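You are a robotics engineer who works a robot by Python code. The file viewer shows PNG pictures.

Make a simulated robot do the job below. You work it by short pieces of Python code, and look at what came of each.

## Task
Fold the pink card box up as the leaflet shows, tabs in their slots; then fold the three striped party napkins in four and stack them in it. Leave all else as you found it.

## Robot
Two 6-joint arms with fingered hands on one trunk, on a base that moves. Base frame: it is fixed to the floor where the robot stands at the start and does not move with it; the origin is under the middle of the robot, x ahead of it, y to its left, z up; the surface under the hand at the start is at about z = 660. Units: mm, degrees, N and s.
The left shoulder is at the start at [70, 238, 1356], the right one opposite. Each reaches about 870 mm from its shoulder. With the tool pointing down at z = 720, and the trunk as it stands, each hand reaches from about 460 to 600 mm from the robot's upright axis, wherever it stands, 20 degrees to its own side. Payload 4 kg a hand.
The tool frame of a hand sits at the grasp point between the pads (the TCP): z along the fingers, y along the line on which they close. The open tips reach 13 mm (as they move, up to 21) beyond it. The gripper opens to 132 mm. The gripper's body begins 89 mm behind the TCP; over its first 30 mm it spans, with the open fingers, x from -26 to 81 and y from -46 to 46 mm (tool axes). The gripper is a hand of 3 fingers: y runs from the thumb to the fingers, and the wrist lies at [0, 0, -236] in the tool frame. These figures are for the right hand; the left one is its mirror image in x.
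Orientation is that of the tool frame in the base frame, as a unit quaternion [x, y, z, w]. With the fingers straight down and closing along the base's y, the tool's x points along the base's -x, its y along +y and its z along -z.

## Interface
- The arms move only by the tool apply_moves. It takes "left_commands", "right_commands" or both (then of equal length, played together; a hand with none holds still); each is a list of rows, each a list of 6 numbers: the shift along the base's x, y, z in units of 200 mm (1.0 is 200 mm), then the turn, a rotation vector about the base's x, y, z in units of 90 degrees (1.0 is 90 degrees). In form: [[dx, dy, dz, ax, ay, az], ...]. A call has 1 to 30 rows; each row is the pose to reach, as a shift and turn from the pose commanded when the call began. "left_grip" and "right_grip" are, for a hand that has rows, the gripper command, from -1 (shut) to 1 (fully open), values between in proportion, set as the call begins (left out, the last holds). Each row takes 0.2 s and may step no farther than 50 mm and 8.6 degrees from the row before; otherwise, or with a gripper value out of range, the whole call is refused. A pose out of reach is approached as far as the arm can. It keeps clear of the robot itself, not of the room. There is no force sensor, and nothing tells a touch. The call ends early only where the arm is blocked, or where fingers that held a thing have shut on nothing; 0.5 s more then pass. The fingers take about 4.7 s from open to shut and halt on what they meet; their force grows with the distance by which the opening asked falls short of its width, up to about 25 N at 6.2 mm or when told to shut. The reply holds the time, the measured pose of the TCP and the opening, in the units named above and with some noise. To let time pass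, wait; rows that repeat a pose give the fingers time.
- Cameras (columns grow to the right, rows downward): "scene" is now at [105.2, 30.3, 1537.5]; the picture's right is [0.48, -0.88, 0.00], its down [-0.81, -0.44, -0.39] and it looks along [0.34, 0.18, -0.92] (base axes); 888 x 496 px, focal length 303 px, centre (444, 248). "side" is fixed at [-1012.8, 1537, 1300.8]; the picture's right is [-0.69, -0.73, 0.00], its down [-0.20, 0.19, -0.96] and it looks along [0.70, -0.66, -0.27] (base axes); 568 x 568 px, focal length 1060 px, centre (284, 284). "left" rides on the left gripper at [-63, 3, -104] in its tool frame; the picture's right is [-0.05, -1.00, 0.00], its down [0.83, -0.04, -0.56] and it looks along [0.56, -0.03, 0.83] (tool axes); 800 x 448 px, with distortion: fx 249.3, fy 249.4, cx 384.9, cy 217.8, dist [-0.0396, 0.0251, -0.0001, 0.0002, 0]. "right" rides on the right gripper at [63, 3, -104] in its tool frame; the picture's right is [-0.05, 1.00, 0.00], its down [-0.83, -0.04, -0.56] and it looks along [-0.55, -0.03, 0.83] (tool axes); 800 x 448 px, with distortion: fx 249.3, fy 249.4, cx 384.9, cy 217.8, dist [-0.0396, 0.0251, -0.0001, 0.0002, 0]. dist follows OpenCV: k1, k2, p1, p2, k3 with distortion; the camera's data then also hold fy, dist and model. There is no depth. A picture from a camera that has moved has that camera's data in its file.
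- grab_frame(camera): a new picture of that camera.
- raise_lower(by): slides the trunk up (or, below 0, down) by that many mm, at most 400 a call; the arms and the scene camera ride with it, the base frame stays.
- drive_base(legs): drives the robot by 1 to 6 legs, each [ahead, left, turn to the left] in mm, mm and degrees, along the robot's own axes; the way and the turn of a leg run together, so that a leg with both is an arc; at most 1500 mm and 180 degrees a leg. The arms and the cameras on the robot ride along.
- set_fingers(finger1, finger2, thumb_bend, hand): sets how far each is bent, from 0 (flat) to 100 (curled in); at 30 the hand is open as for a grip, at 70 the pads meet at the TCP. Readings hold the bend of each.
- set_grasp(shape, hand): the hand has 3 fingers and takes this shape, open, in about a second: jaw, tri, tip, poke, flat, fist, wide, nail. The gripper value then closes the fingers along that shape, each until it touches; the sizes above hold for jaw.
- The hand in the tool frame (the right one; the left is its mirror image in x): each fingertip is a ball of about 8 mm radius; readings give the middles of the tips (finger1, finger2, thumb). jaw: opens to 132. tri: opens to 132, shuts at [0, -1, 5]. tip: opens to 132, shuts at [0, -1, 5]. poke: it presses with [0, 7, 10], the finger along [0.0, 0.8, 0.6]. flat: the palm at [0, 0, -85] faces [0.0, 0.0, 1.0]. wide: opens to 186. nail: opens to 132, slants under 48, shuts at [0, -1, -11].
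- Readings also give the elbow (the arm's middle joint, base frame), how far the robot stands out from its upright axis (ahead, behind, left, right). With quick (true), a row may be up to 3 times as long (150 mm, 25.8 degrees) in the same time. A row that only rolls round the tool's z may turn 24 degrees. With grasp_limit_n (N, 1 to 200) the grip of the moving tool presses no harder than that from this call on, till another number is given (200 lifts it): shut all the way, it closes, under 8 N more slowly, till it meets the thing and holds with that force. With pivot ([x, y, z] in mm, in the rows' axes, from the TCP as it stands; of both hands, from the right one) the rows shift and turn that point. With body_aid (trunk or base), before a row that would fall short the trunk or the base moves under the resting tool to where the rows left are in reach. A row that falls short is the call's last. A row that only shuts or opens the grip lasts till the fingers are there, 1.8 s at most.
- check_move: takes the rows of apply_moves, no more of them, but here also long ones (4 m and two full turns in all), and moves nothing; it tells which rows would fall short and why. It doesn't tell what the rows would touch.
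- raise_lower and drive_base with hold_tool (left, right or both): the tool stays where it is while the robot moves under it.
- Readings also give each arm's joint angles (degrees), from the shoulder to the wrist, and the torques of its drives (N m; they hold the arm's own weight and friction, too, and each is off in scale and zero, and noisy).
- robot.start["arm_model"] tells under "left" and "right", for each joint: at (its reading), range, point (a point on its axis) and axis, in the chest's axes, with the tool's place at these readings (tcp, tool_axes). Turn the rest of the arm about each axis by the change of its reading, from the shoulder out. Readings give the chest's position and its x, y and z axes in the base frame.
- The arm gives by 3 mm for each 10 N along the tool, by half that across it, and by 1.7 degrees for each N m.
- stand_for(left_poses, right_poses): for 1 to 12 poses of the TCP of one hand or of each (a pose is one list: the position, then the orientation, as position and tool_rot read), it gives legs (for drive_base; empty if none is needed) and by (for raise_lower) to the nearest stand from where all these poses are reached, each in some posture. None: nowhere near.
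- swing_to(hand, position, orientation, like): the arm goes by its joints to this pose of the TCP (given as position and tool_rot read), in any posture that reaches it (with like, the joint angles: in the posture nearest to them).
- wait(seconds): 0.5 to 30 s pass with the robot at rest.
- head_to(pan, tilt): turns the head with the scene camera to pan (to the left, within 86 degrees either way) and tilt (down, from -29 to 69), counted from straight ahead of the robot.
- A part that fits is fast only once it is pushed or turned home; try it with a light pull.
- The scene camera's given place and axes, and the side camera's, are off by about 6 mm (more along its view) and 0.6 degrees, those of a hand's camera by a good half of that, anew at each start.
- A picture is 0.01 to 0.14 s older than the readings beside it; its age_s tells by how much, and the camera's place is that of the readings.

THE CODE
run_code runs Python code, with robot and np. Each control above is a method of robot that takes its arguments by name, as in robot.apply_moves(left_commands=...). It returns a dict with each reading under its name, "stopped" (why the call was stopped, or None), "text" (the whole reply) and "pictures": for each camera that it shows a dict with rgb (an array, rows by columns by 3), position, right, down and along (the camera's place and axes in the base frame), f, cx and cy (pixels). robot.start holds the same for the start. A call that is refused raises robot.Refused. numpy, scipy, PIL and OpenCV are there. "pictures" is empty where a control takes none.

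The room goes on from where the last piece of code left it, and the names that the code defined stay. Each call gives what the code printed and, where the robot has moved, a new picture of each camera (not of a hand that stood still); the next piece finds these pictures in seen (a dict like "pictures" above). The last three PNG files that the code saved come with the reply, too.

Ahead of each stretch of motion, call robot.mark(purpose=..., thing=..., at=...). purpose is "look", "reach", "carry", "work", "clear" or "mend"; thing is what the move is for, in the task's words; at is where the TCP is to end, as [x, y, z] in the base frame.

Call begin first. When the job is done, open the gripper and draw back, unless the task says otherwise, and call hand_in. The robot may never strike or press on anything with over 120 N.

Request:
begin()

```text
The code runs in /workdir/runs/start0.
clock: 0.0
left_position: [348.4, 469.0, 881.6]
left_tool_rot: [0.0, 1.0, -0.001, 0.0]
left_width: 132.0
left_shape: jaw
left_bend: [30.0, 30.0, 30.0]
left_fingertips: [[-12.4, 74.0, 4.5], [12.0, 74.1, 5.3], [-0.3, -75.0, 3.8]]
left_joint angles: [-20.2, 61.4, 0.0, 105.9, 57.3, -77.9, 104.3]
left_joint torques: [5.42, 12.44, 0.5, 1.95, 0.03, -0.07, -0.02]
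left_elbow: [45.0, 519.0, 1201.0]
right_position: [432.5, -236.7, 773.8]
right_tool_rot: [0.001, 1.0, 0.0, 0.0]
right_width: 132.0
right_shape: jaw
right_bend: [30.0, 30.0, 30.0]
right_fingertips: [[11.8, 73.4, 4.8], [-11.6, 73.7, 4.0], [-0.2, -75.2, 3.6]]
right_joint angles: [2.7, 0.0, 0.0, 88.0, 0.0, -90.6, -89.9]
right_joint torques: [7.03, -0.3, -0.1, 6.1, 0.0, -0.02, -0.06]
right_elbow: [115.0, -238.0, 1037.0]
trunk travel left (down, up): [-801.0, 139.0]
robot x, y, heading: [1.4, -2.2, -0.3]
stands out: [470.0, 240.0, 590.0, 320.0]
chest position: [2.1, 1.4, 1355.2]
chest axes: [[1.0, 0.0, -0.0015], [0.0, 1.0, -0.001], [0.0015, 0.001, 1.0]]
head pan, tilt: [28.5, 67.2]
at 0 s; pictures: scene, right, left, side
```

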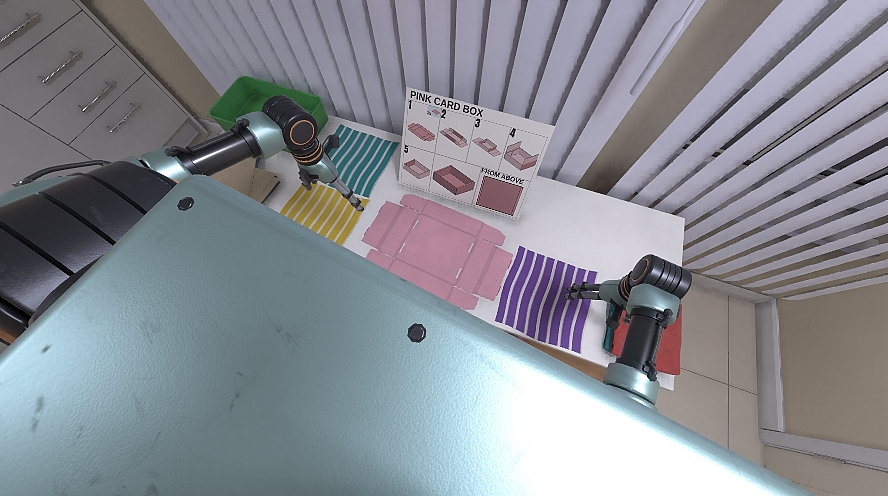

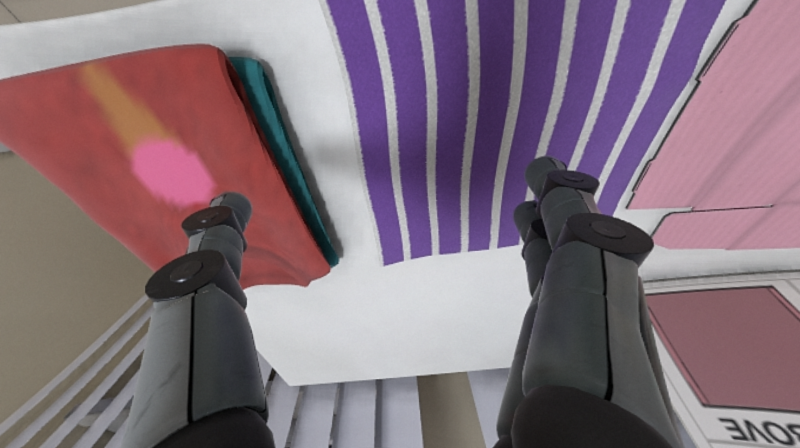

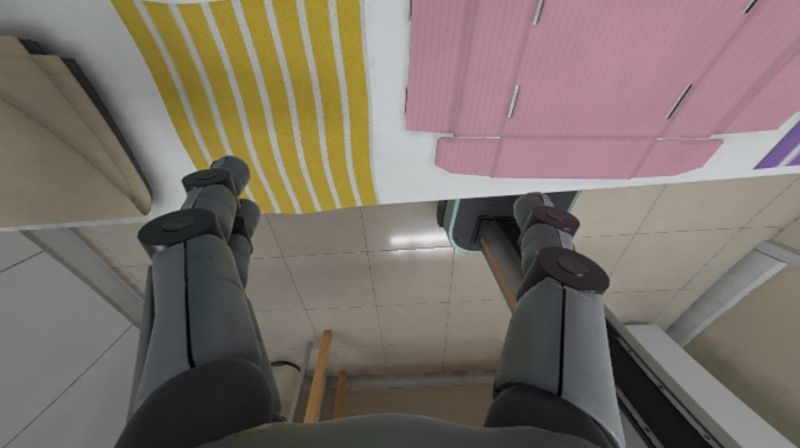

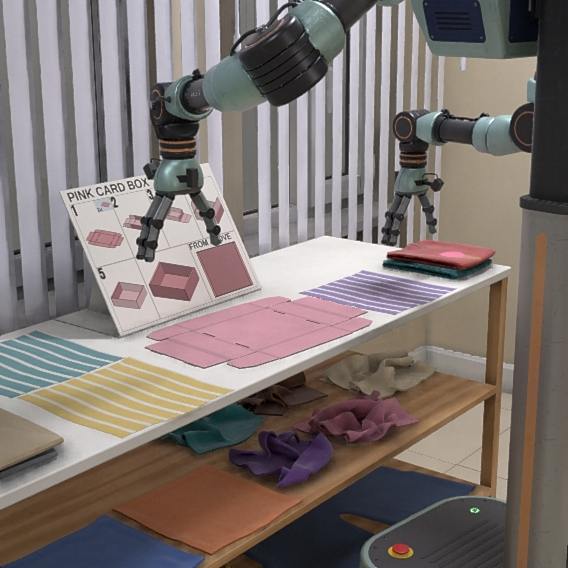

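```python
import cv2, json
from PIL import Image
S=robot.start
print(S.keys())
P=S['pictures']
for k,v in P.items():
    print(k,{a:b for a,b in v.items() if a!='rgb'})
print(json.dumps(S['arm_model'],default=str))
def crop(p,x0,y0,x1,y1,s,name):
    im=Image.fromarray(p['rgb'][y0:y1,x0:x1]).resize((int((x1-x0)*s),int((y1-y0)*s)),Image.BICUBIC); im.save(name)
crop(P['scene'],390,75,570,225,7,'a.png')
crop(P['side'],50,150,280,345,5,'b.png')
crop(P['scene'],340,175,540,325,6,'c.png')
```

```text
dict_keys(['stopped', 'text', 'clock', 'left_position', 'left_tool_rot', 'left_width', 'left_shape', 'left_bend', 'left_fingertips', 'left_joint angles', 'left_joint torques', 'left_elbow', 'right_position', 'right_tool_rot', 'right_width', 'right_shape', 'right_bend', 'right_fingertips', 'right_joint angles', 'right_joint torques', 'right_elbow', 'trunk travel left (down, up)', 'robot x, y, heading', 'stands out', 'chest position', 'chest axes', 'head pan, tilt', 'pictures', 'arm_model'])
scene {'position': array([ 105.2,   30.3, 1537.5]), 'right': array([ 4.768e-01, -8.790e-01,  2.000e-04]), 'down': array([-0.8111, -0.4401, -0.3852]), 'along': array([ 0.3387,  0.1836, -0.9228]), 'f': 303.0, 'cx': 444.0, 'cy': 248.0, 'age_s': 0.095}
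right {'position': array([ 370.5, -233. ,  876.9]), 'right': array([ 5.260e-02,  9.986e-01, -4.000e-04]), 'down': array([ 0.8312, -0.0435,  0.5542]), 'along': array([ 0.5534, -0.0294, -0.8324]), 'f': 249.3, 'cx': 384.9, 'cy': 217.8, 'fy': 249.4, 'dist': array([-0.0396,  0.0251, -0.0001,  0.0002,  0.    ]), 'model': 'radial', 'age_s': 0.098}
left {'position': array([411.9, 472.5, 984.5]), 'right': array([ 0.0527, -0.9986,  0.001 ]), 'down': array([-0.8294, -0.0432,  0.557 ]), 'along': array([-0.5562, -0.0302, -0.8305]), 'f': 249.3, 'cx': 384.9, 'cy': 217.8, 'fy': 249.4, 'dist': array([-0.0396,  0.0251, -0.0001,  0.0002,  0.    ]), 'model': 'radial', 'age_s': 0.103}
side {'position': array([-1012.8,  1537. ,  1300.8]), 'right': array([-0.6872, -0.7264,  0.    ]), 'down': array([-0.1958,  0.1853, -0.963 ]), 'along': array([ 0.6995, -0.6618, -0.2696]), 'f': 1059.9, 'cx': 284.0, 'cy': 284.0, 'age_s': 0.097}
{"left": {"at": [-20.23, 61.35, 0.0, 105.95, 57.35, -77.9, 104.28], "range": [[-66.0, 170.0], [-23.0, 147.0], [0.0, 0.0], [2.0, 144.0], [-164.0, 164.0], [-115.0, 115.0], [-172.0, 172.0]], "point": [[67.9, 166.5, 0.7], [67.9, 236.3, 0.8], [52.0, 320.7, -42.4], [43.1, 517.7, -153.5], [141.8, 518.7, -190.2], [345.1, 467.0, -234.8], [345.3, 467.1, -289.8]], "axis": [[0.0, -1.0, -0.001], [0.9388, 0.0004, -0.3443], [0.0, 0.0, 0.0], [-0.3022, -0.4786, -0.8244], [-0.9481, 0.2409, 0.2077], [-0.2466, -0.9691, -0.0015], [-0.0023, -0.0009, 1.0]], "slides": [false, false, false, false, false, false, false], "tcp": [345.7, 467.2, -471.1], "tool_axes": [[-1.0, -0.0002, -0.0023], [-0.0002, 1.0, 0.0009], [0.0023, 0.0009, -1.0]]}, "right": {"at": [2.71, 0.0, 0.0, 88.02, 0.03, -90.62, -89.93], "range": [[-66.0, 170.0], [-23.0, 147.0], [0.0, 0.0], [2.0, 144.0], [-164.0, 164.0], [-115.0, 115.0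], [-172.0, 172.0]], "point": [[67.9, -169.3, 0.4], [67.9, -239.1, 0.3], [72.6, -238.9, -95.7], [113.5, -238.7, -318.4], [214.8, -238.7, -346.9], [429.3, -238.7, -343.8], [429.5, -238.6, -398.8]], "axis": [[0.0, -1.0, -0.001], [-0.9988, 0.0, -0.0489], [0.0, 0.0, 0.0], [0.0, -1.0, -0.0011], [0.9999, 0.0, 0.0144], [0.0, -1.0, -0.0016], [0.0035, 0.0016, -1.0]], "slides": [false, false, false, false, false, false, false], "tcp": [430.1, -238.3, -580.1], "tool_axes": [[-1.0, 0.0012, -0.0035], [0.0012, 1.0, 0.0016], [0.0035, 0.0016, -1.0]]}}
at 0 s; pictures: a.png, b.png, c.png
```

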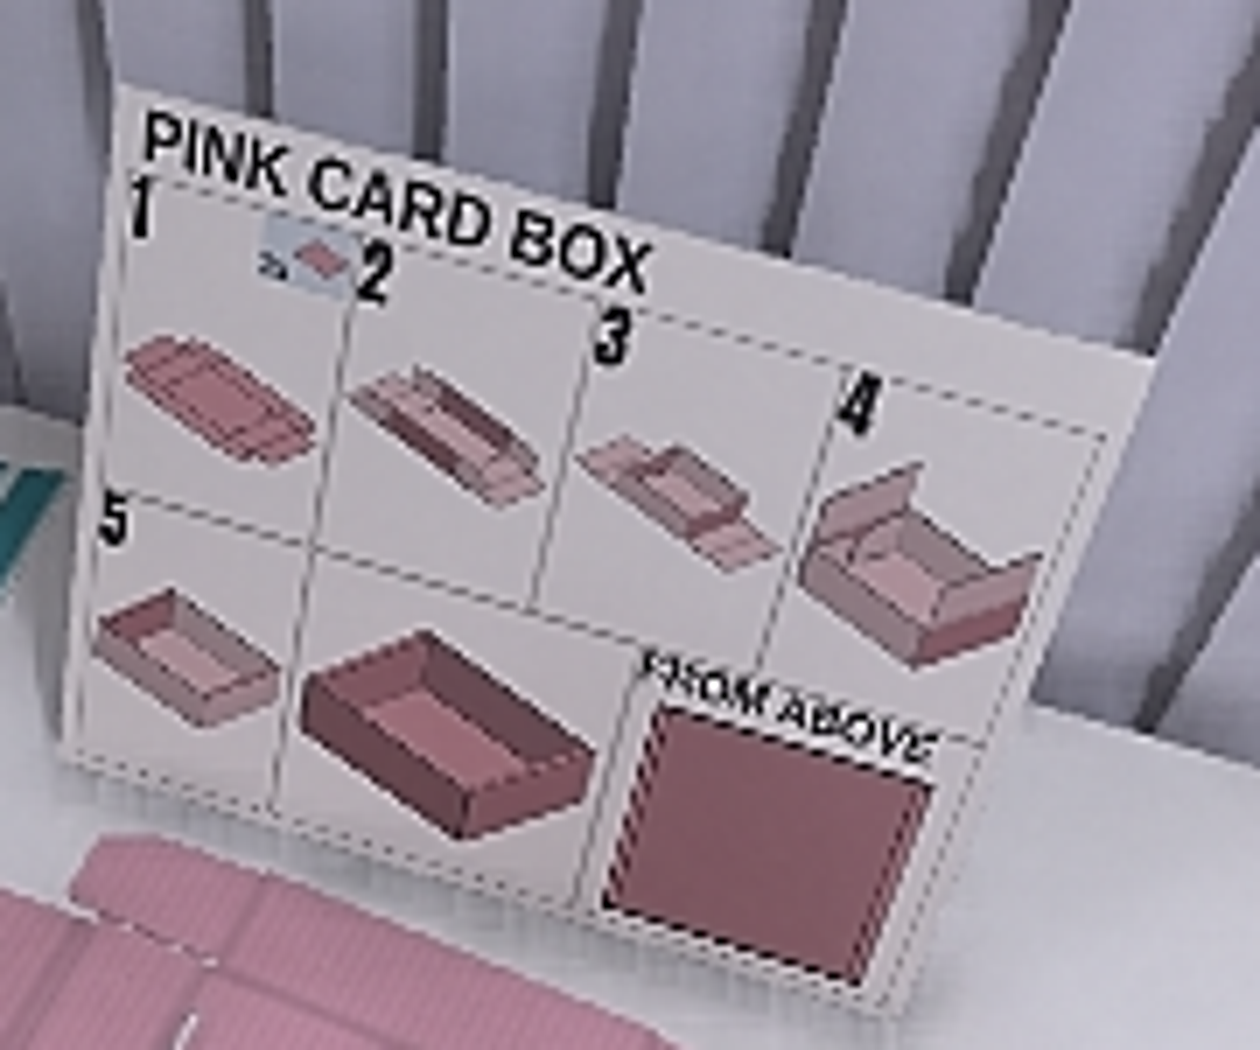

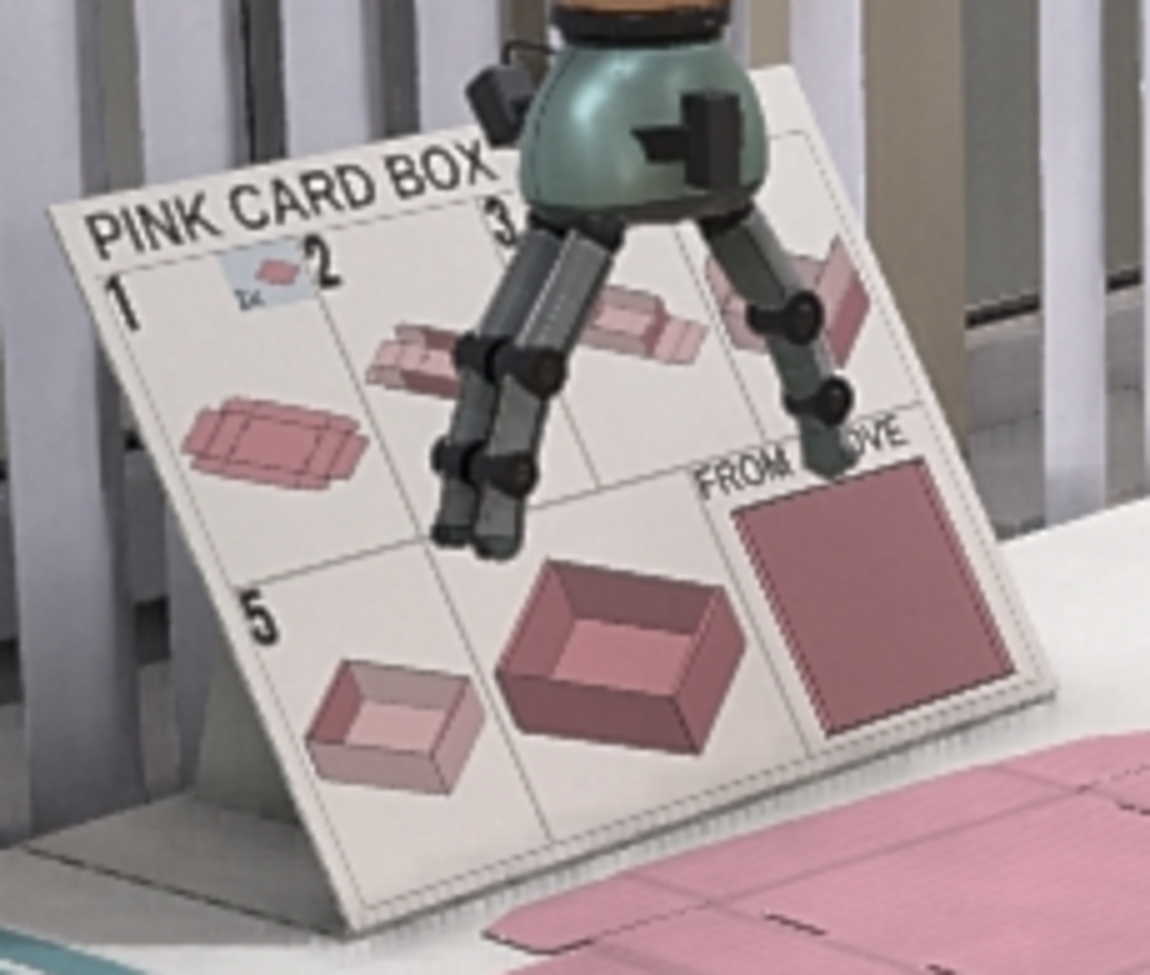

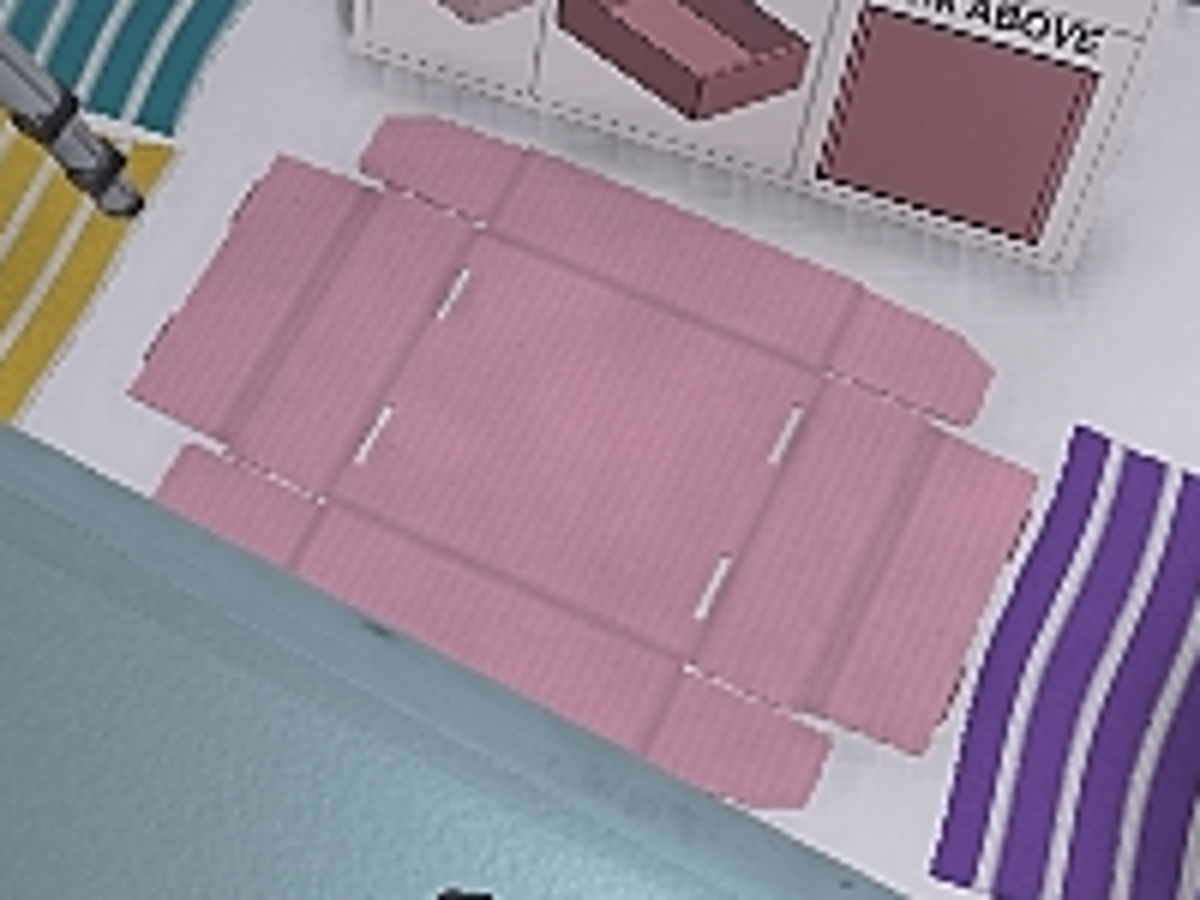

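```python
from scipy.spatial.transform import Rotation as Rot
def proj(p,X):
    X=np.asarray(X,float); d=X-p['position']
    x=d@p['right']; y=d@p['down']; z=d@p['along']
    u=x/z; v=y/z
    if 'dist' in p:
        k1,k2,p1,p2,k3=p['dist']; r2=u*u+v*v
        s=1+k1*r2+k2*r2**2+k3*r2**3
        u,v=u*s+2*p1*u*v+p2*(r2+2*u*u), v*s+p1*(r2+2*v*v)+2*p2*u*v
    uu=p['cx']+p['f']*u; vv=p['cy']+p.get('fy',p['f'])*v
    uu=np.where(z>1,uu,-1e4)
    return np.stack([uu,vv],-1)
def ray(p,u,v):
    x=(u-p['cx'])/p['f']; y=(v-p['cy'])/p.get('fy',p['f'])
    if 'dist' in p:
        k1,k2,p1,p2,k3=p['dist']; x0,y0=x,y
        for i in range(30):
            r2=x*x+y*y; s=1+k1*r2+k2*r2**2+k3*r2**3
            x=(x0-2*p1*x*y-p2*(r2+2*x*x))/s; y=(y0-p1*(r2+2*y*y)-2*p2*x*y)/s
    d=x*p['right']+y*p['down']+p['along']; return d/np.linalg.norm(d)
def onz(p,u,v,z=660):
    d=ray(p,u,v); t=(z-p['position'][2])/d[2]; return p['position']+t*d
def tri(obs):
    A=np.zeros((3,3)); b=np.zeros(3)
    for p,u,v in obs:
        d=ray(p,u,v); M=np.eye(3)-np.outer(d,d); A+=M; b+=M@p['position']
    X=np.linalg.solve(A,b)
    return X,[np.round(proj(p,X)-[u,v],1) for p,u,v in obs]
def top(p,x0,x1,y0,y1,s=1.0,z=660,name=None,grid=50):
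    # picture: up=+x, left=+y
    xs=np.arange(x1,x0,-1/s); ys=np.arange(y1,y0,-1/s)
    X,Y=np.meshgrid(xs,ys,indexing='ij')
    uv=proj(p,np.stack([X,Y,np.full_like(X,z)],-1)).astype(np.float32)
    im=cv2.remap(p['rgb'],uv[...,0],uv[...,1],cv2.INTER_CUBIC)
    im=np.ascontiguousarray(im)
    if grid:
        ov=im.copy()
        for x in range(int(np.ceil(x0/grid))*grid,int(x1)+1,grid):
            r=int(round((x1-x)*s)); cv2.line(ov,(0,r),(im.shape[1],r),(0,0,0),1)
        for y in range(int(np.ceil(y0/grid))*grid,int(y1)+1,grid):
            c=int(round((y1-y)*s)); cv2.line(ov,(c,0),(c,im.shape[0]),(0,0,0),1)
        im=cv2.addWeighted(im,0.8,ov,0.2,0)
        for x in range(int(np.ceil(x0/grid))*grid,int(x1)+1,grid):
            cv2.putText(im,str(x),(2,int((x1-x)*s)-2),0,0.4,(255,0,0),1)
        for y in range(int(np.ceil(y0/grid))*grid,int(y1)+1,grid):
            cv2.putText(im,str(y),(int((y1-y)*s)+2,12),0,0.4,(0,0,255),1)
    if name: Image.fromarray(im).save(name)
    return im
top(P['scene'],200,900,-600,1100,0.9,name='a.png',grid=100)
top(P['side'],200,900,-600,1100,0.9,name='b.png',grid=100)
a=top(P['left'],200,900,-600,1100,0.9,grid=100); b=top(P['right'],200,900,-600,1100,0.9,grid=100)
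Image.fromarray(np.vstack([a,b])).save('c.png')
```

```text
at 0 s; pictures: a.png, b.png, c.png
```

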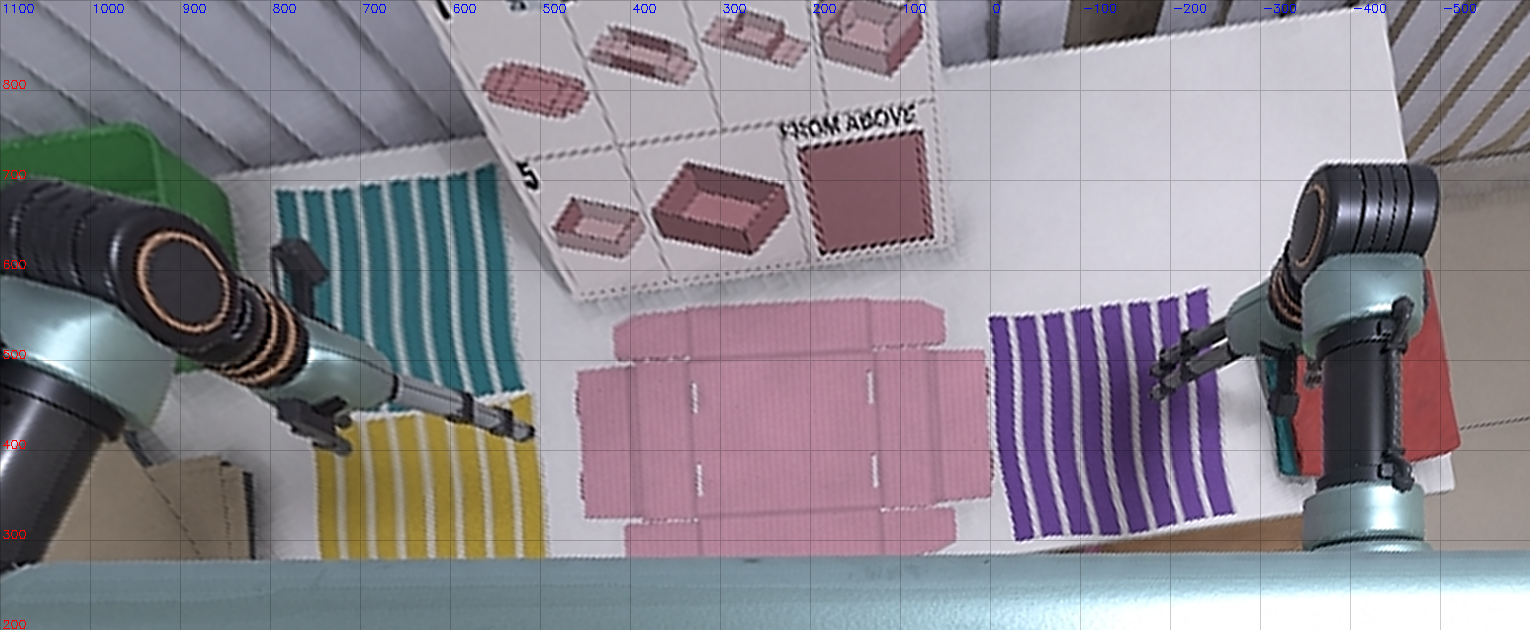

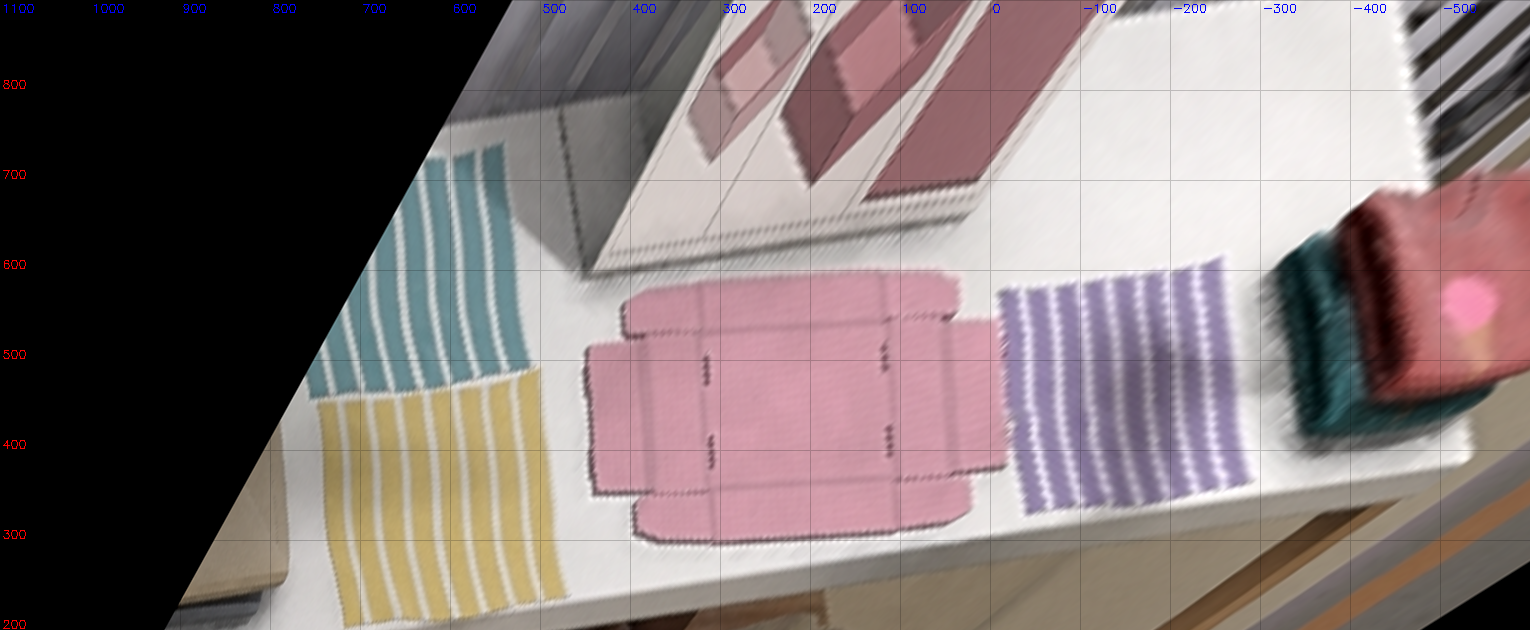

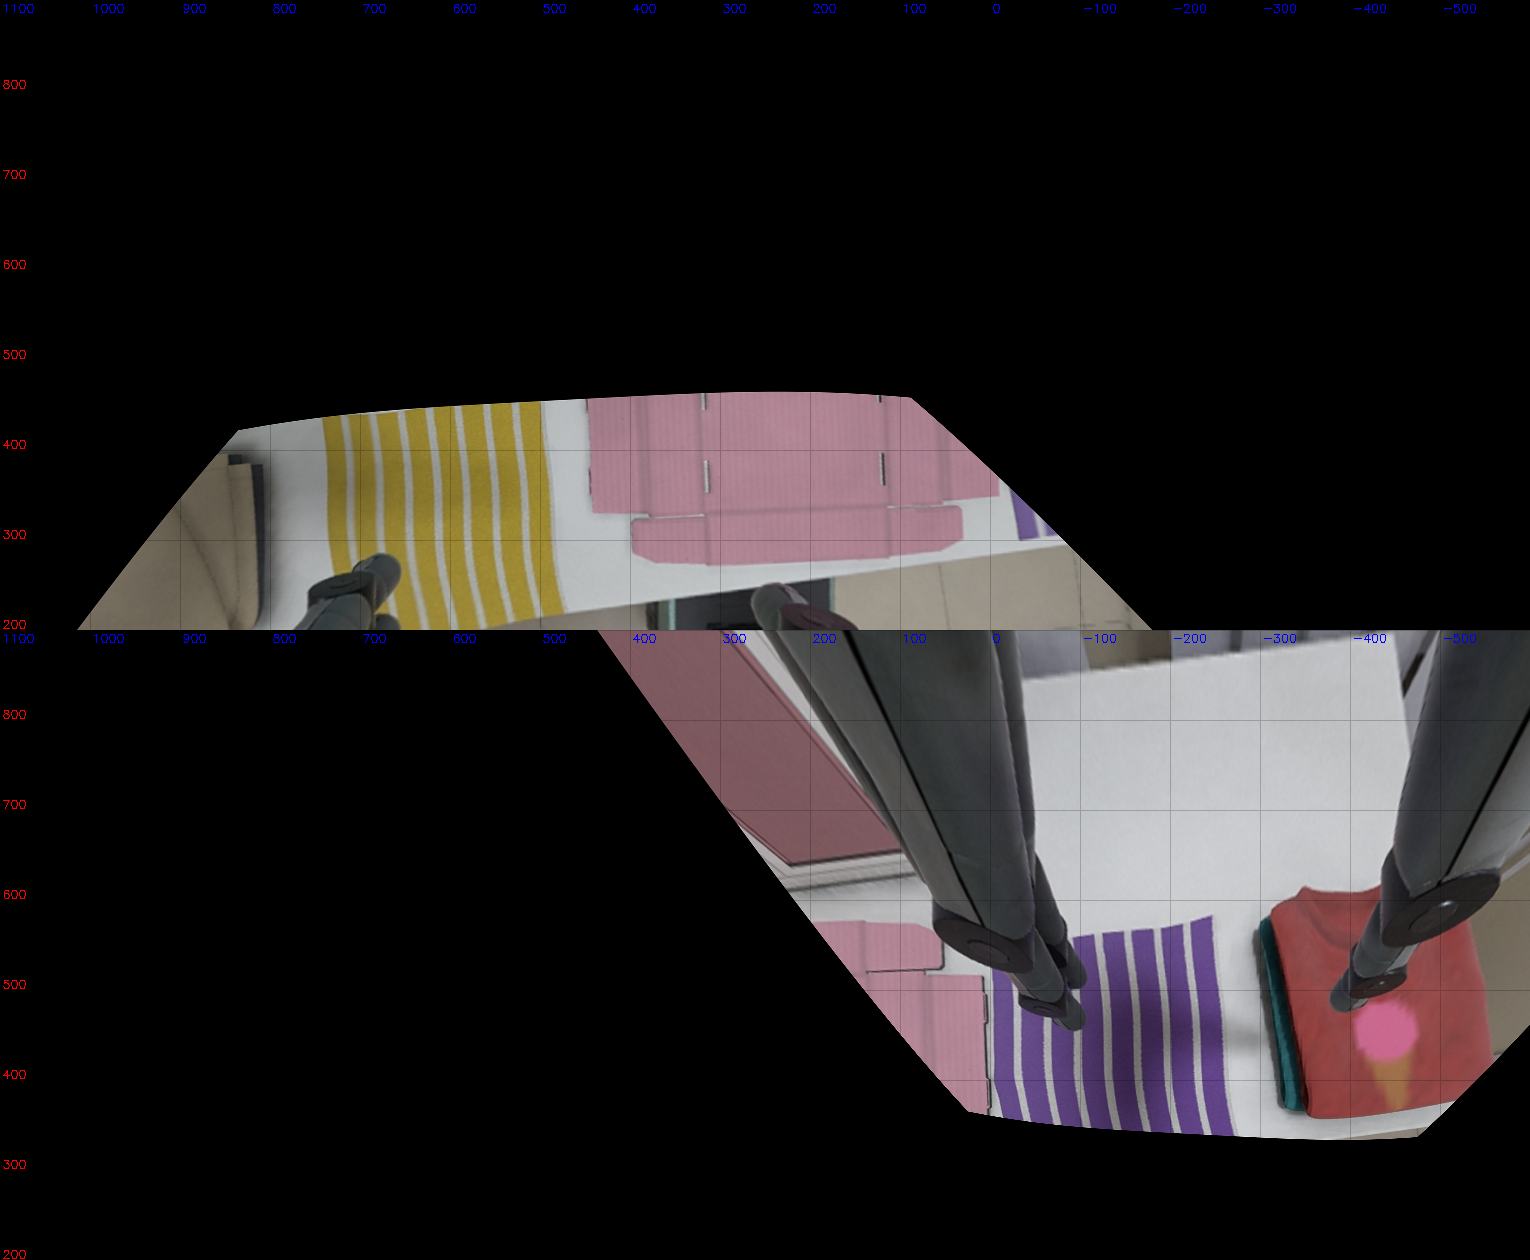

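```python
def grab(cam,n=1):
    acc=None
    for i in range(n):
        r=robot.grab_frame(camera=cam); p=r['pictures'][cam]
        acc=p['rgb'].astype(float) if acc is None else acc+p['rgb']
    p=dict(p); p['rgb']=np.clip(acc/n+0.5,0,255).astype(np.uint8); return p
P0={c:grab(c,6) for c in ['scene','side','left','right']}
crop(P0['side'],135,285,385,380,6,'a.png')
crop(P0['left'],390,0,800,200,3.6,'b.png')
crop(P0['right'],590,0,800,290,4,'c.png')
print(robot.grab_frame(camera='side')['text'])
```

```text
taken
at 0 s; pictures: a.png, b.png, c.png
```

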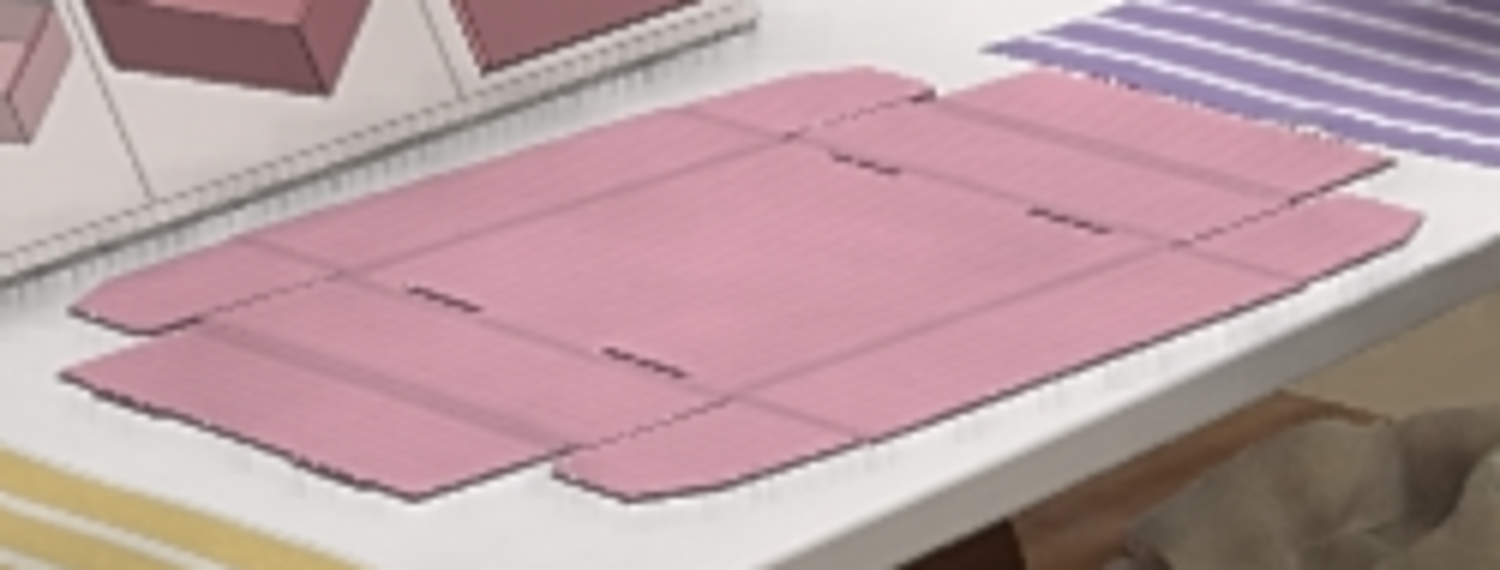

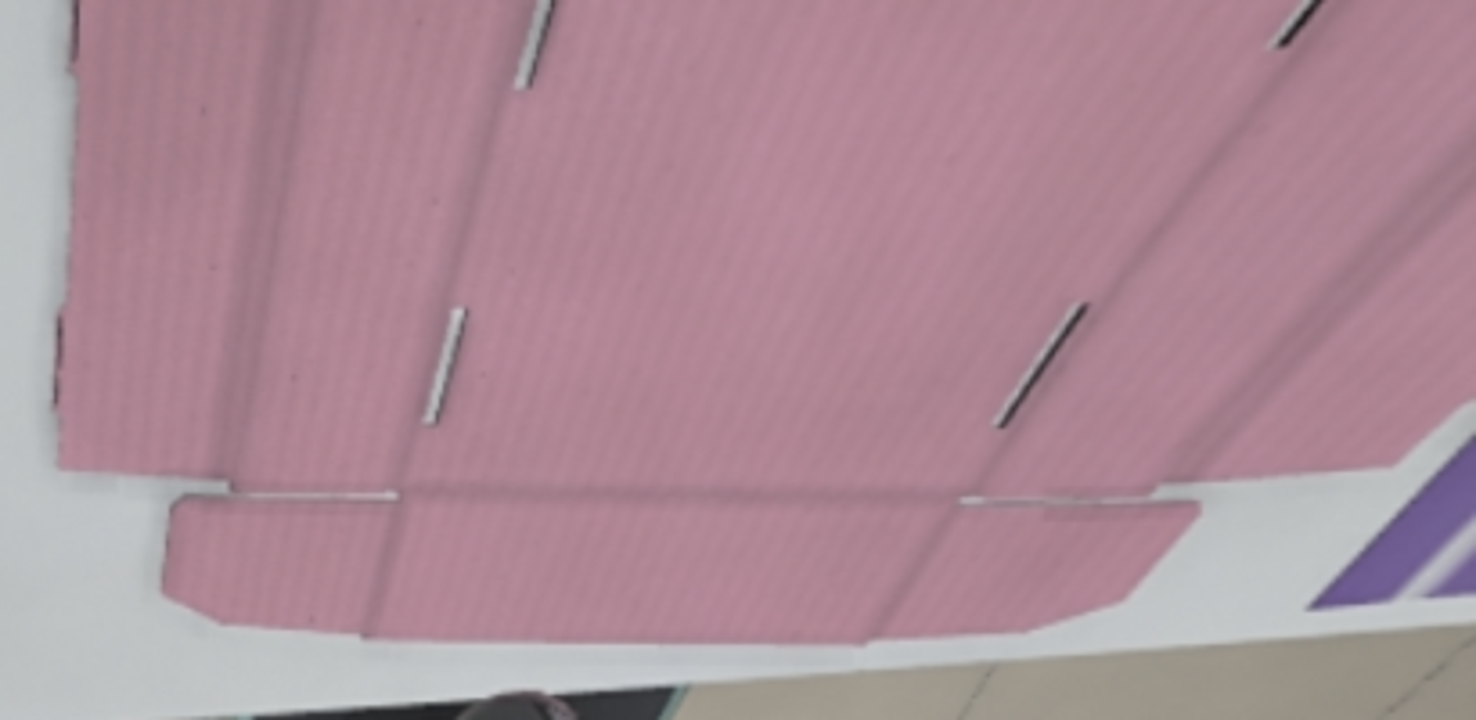

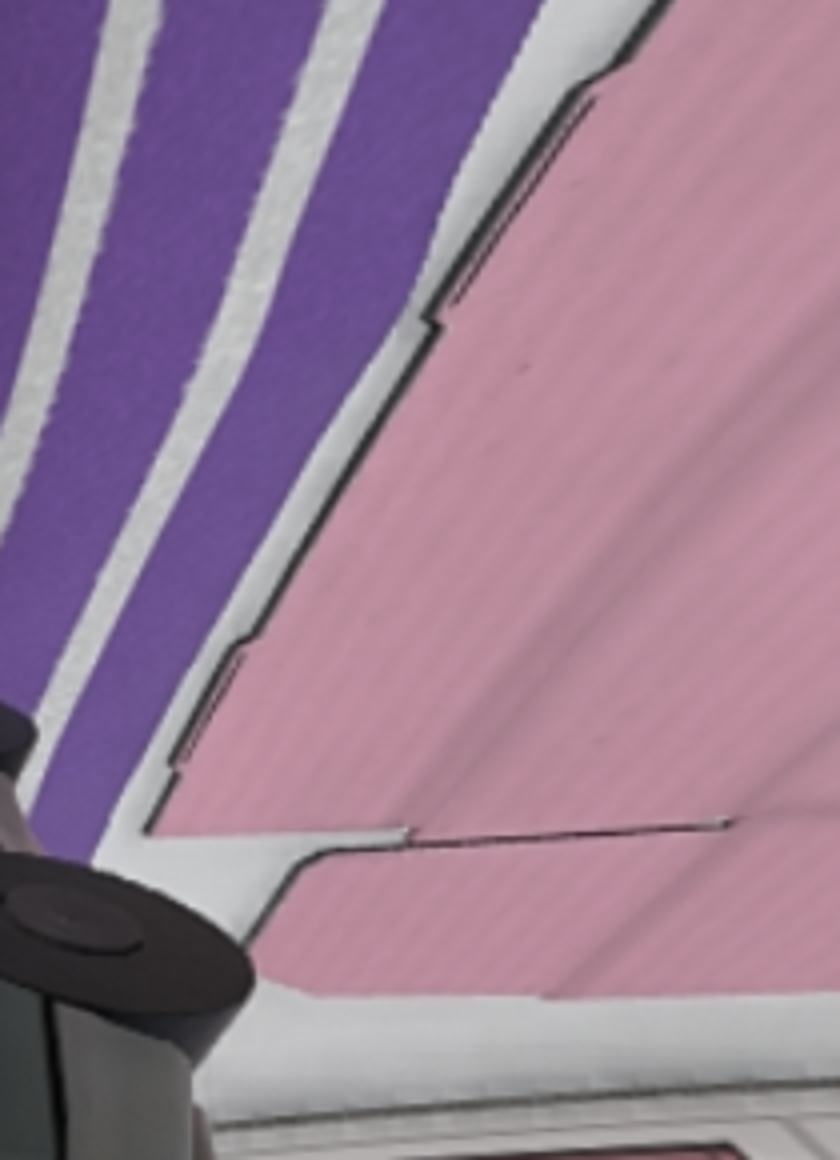

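```python
top(P0['scene'],250,620,-30,490,3,z=662,name='a.png',grid=50)
top(P0['left'],250,620,-30,490,3,z=662,name='b.png',grid=50)
top(P0['right'],250,620,-30,490,3,z=662,name='c.png',grid=50)
```

```text
at 0 s; pictures: a.png, b.png, c.png
```

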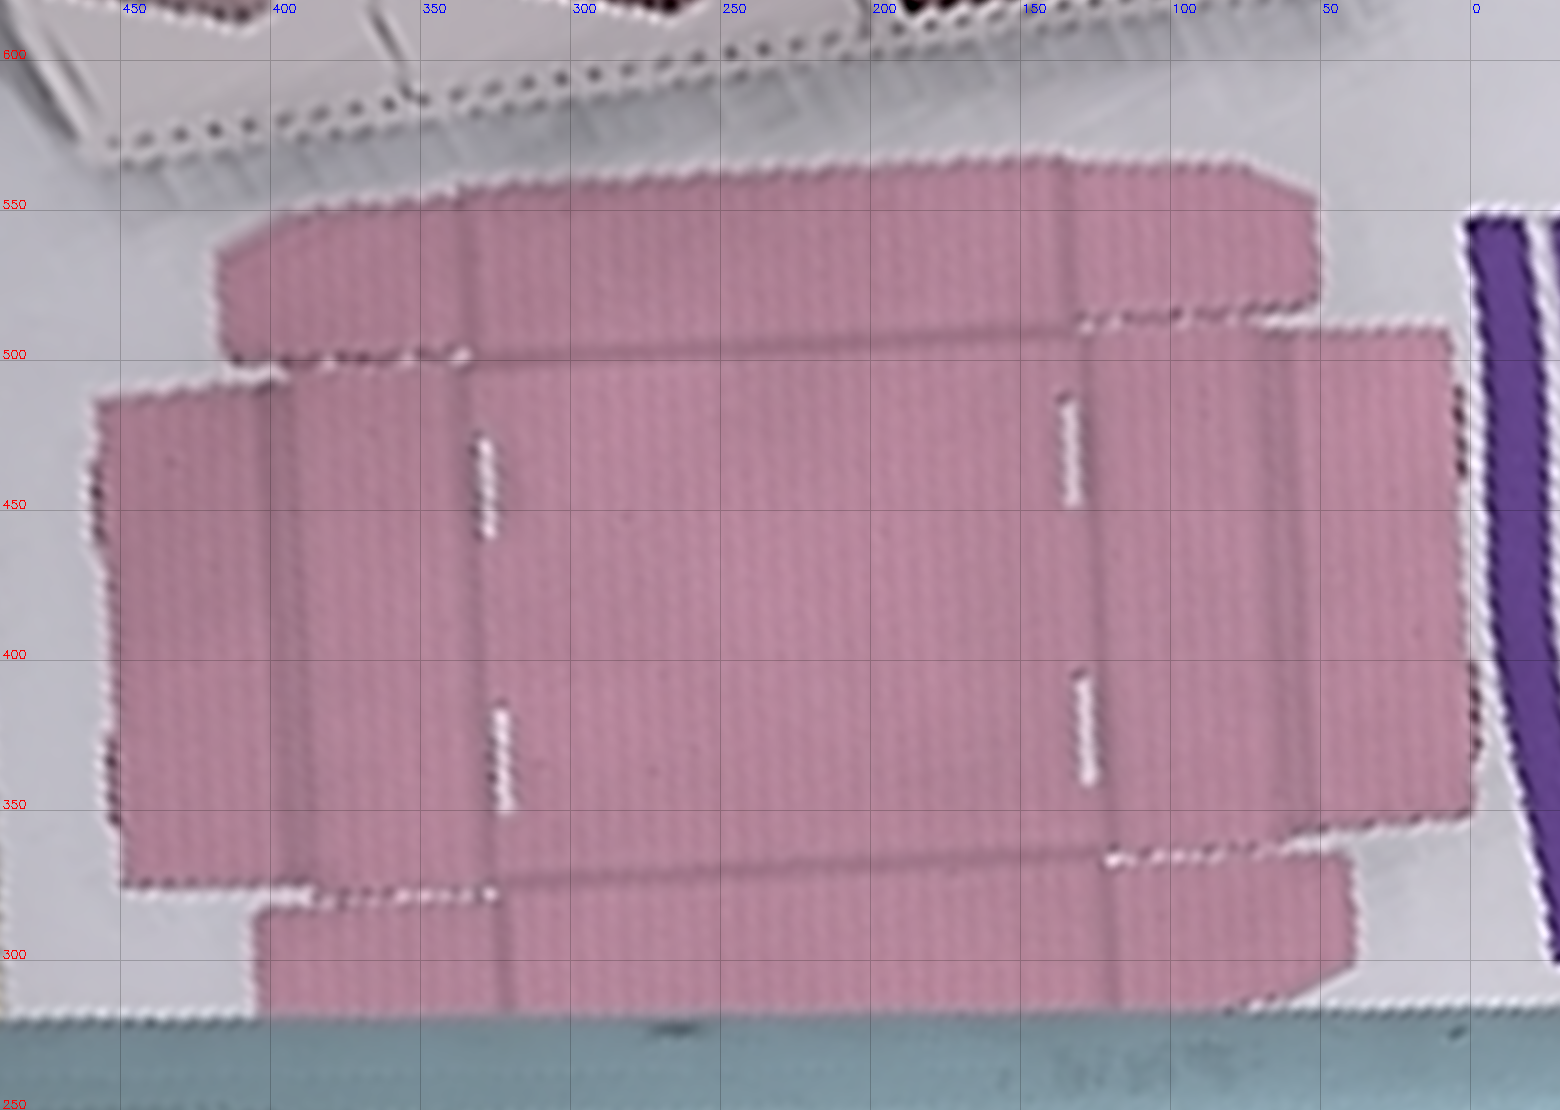

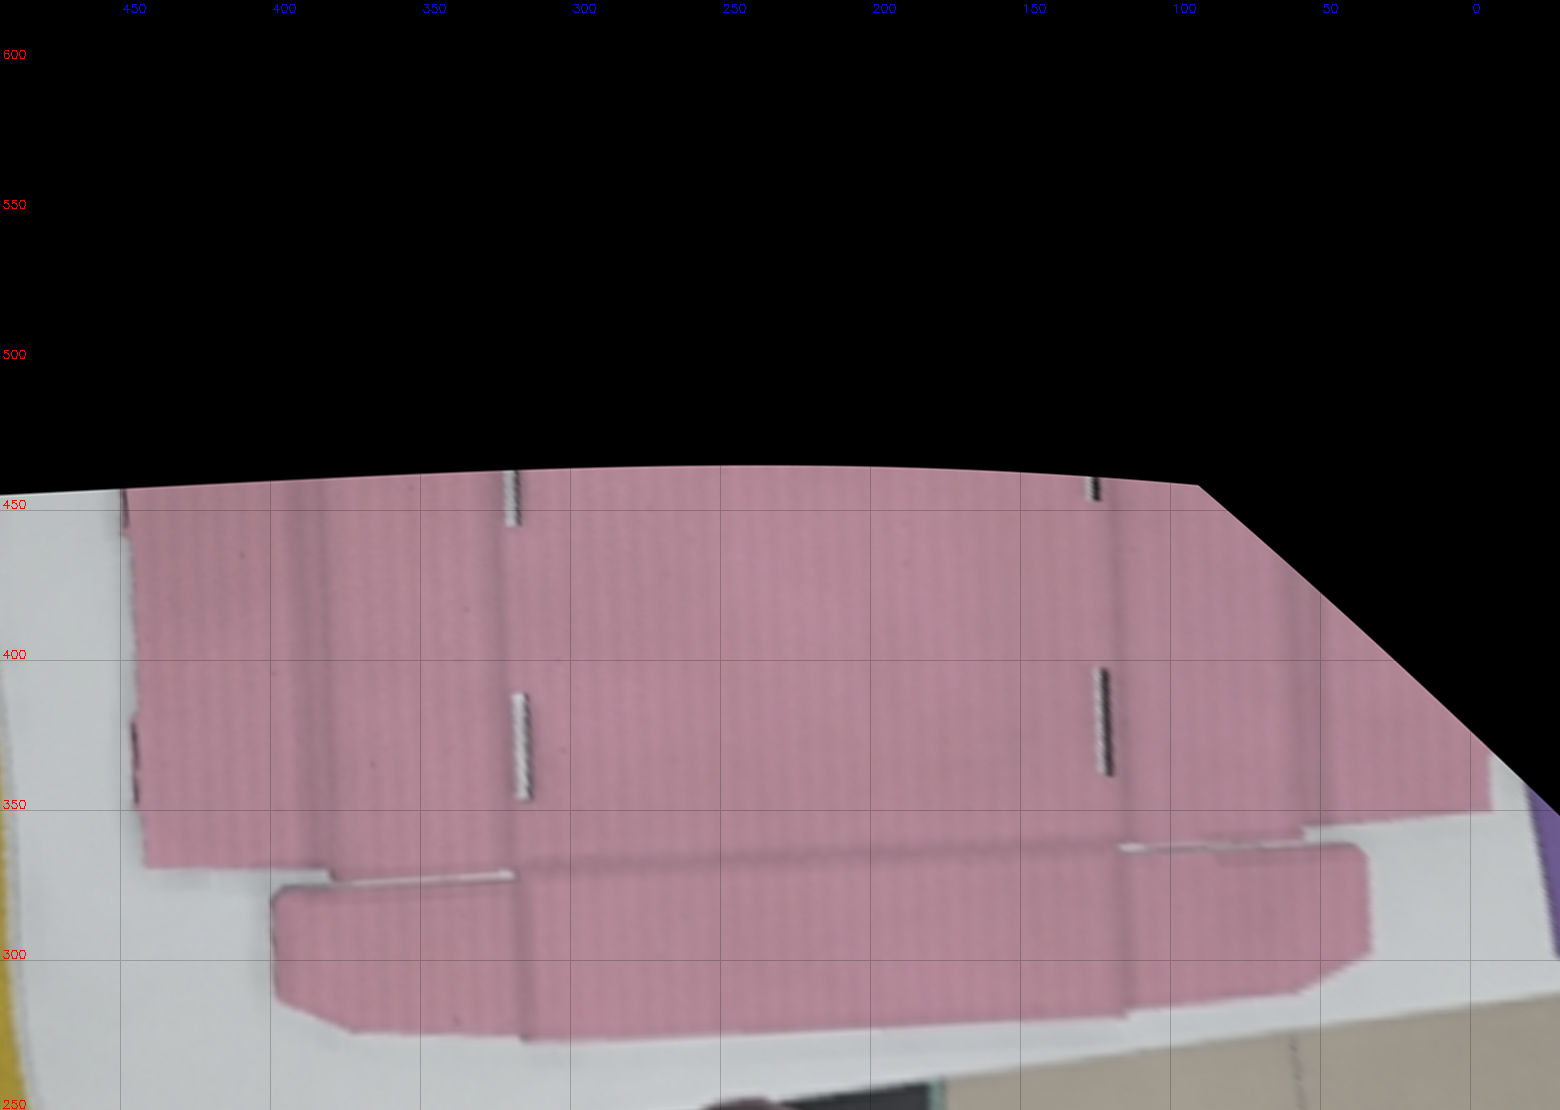

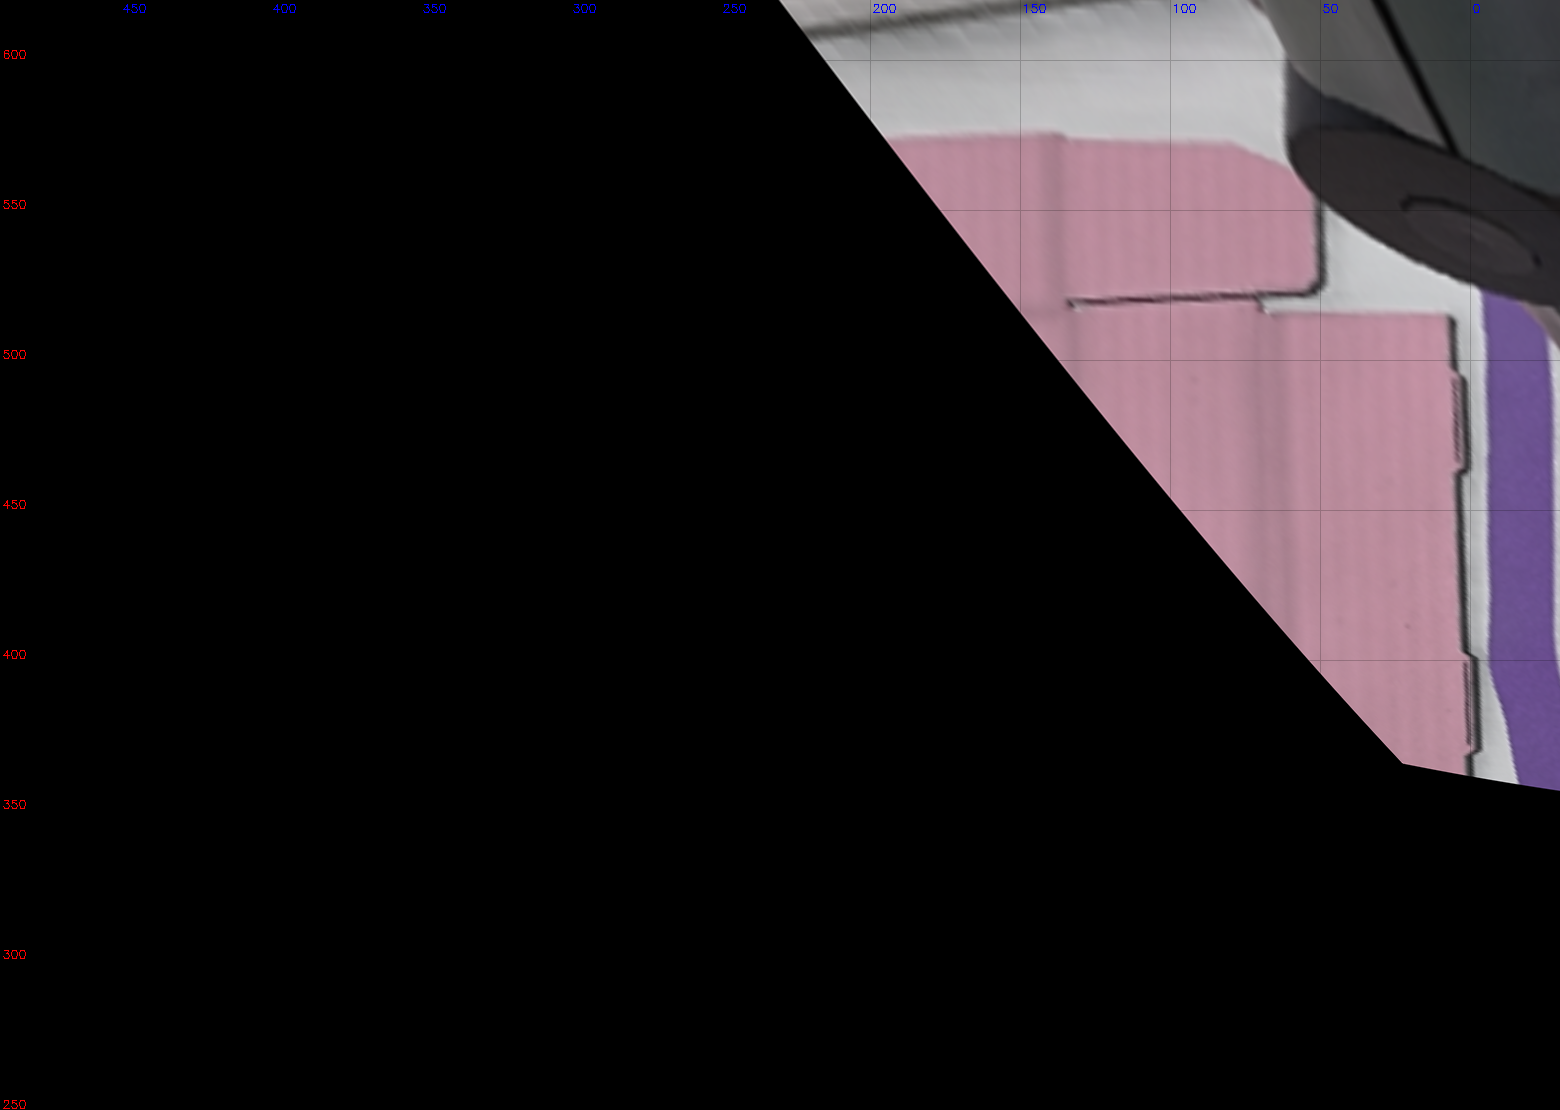

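```python
crop(P0['right'],490,135,680,300,6,'a.png')
crop(P0['right'],130,170,280,320,6,'b.png')
crop(P0['side'],120,150,240,275,8,'c.png')
AM=S['arm_model']
def fk(side,q,full=False):
    m=AM[side]; R=np.eye(3); t=np.zeros(3); pts=[]
    for i in range(7):
        a=np.array(m['axis'][i]); pt=np.array(m['point'][i])
        pts.append(R@pt+t)
        if np.linalg.norm(a)<0.5: continue
        Ri=Rot.from_rotvec(a/np.linalg.norm(a)*np.radians(q[i]-m['at'][i])).as_matrix()
        t=R@(pt-Ri@pt)+t; R=R@Ri
    p=R@np.array(m['tcp'])+t; Rt=R@np.array(m['tool_axes']).T
    return (p,Rt,pts) if full else (p,Rt)
for s in ['left','right']:
    print(fk(s,S[s+'_joint angles'])[0]+S['chest position'],S[s+'_position'])
for uv in [(325,333),(343,373),(310,343),(400,375),(490,372),(290,363)]:
    print(uv,onz(P0['left'],*uv,z=0).round())
for uv in [(360,548),(385,520),(440,497),(505,505)]:
    print(uv,onz(P0['side'],*uv,z=250).round(),onz(P0['side'],*uv,z=300).round())
for uv in [(447,200),(450,245),(470,253),(580,192)]:
    print(uv,onz(P0['left'],*uv,z=250).round(),onz(P0['left'],*uv,z=300).round())
print('leaflet top L',tri([(P0['scene'],407,87),(P0['side'],60,191)]))
print('leaflet top R',tri([(P0['scene'],555,126),(P0['side'],208,163)]))
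print('leaflet bot L',tri([(P0['scene'],399,183),(P0['side'],120,337)]))
print('leaflet bot R',tri([(P0['scene'],518,220),(P0['side'],261,288)]))
```

```text
[348.06969862 469.39995842 884.29587597] [348.4, 469.0, 881.6]
[ 432.08979321 -237.02351201  774.92638422] [432.5, -236.7, 773.8]
(325, 333) [-1236.   803.     0.]
(343, 373) [-1821.   704.     0.]
(310, 343) [-1372.   924.     0.]
(400, 375) [-1831.   226.    -0.]
(490, 372) [-1747.  -520.     0.]
(290, 363) [-1679.  1119.     0.]
(360, 548) [228. 160. 250.] [169. 225. 300.]
(385, 520) [269.  40. 250.] [208. 111. 300.]
(440, 497) [ 256. -123.  250.] [195. -44. 300.]
(505, 505) [ 139. -193.  250.] [  84. -111.  300.]
(447, 200) [  4. 239. 250.] [ 31. 255. 300.]
(450, 245) [-193.  189.  250.] [-151.  209.  300.]
(470, 253) [-229.  102.  250.] [-186.  127.  300.]
(580, 192) [  59. -205.  250.] [  83. -158.  300.]
leaflet top L (array([716.32565527, 481.62368371, 925.78770347]), [array([-0.4, -1.7]), array([1.6, 1.7])])
leaflet top R (array([781.4204837 ,  64.08588298, 925.42268548]), [array([-0.2, -2.1]), array([1.9, 1.5])])
leaflet bot L (array([568.7685852 , 458.84131669, 665.16198318]), [array([-0.4, -1.6]), array([2.4, 1.6])])
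leaflet bot R (array([630.88538736,  43.31601252, 667.33666775]), [array([-0.4, -1.9]), array([2.6, 1.2])])
at 0 s; pictures: a.png, b.png, c.png
```

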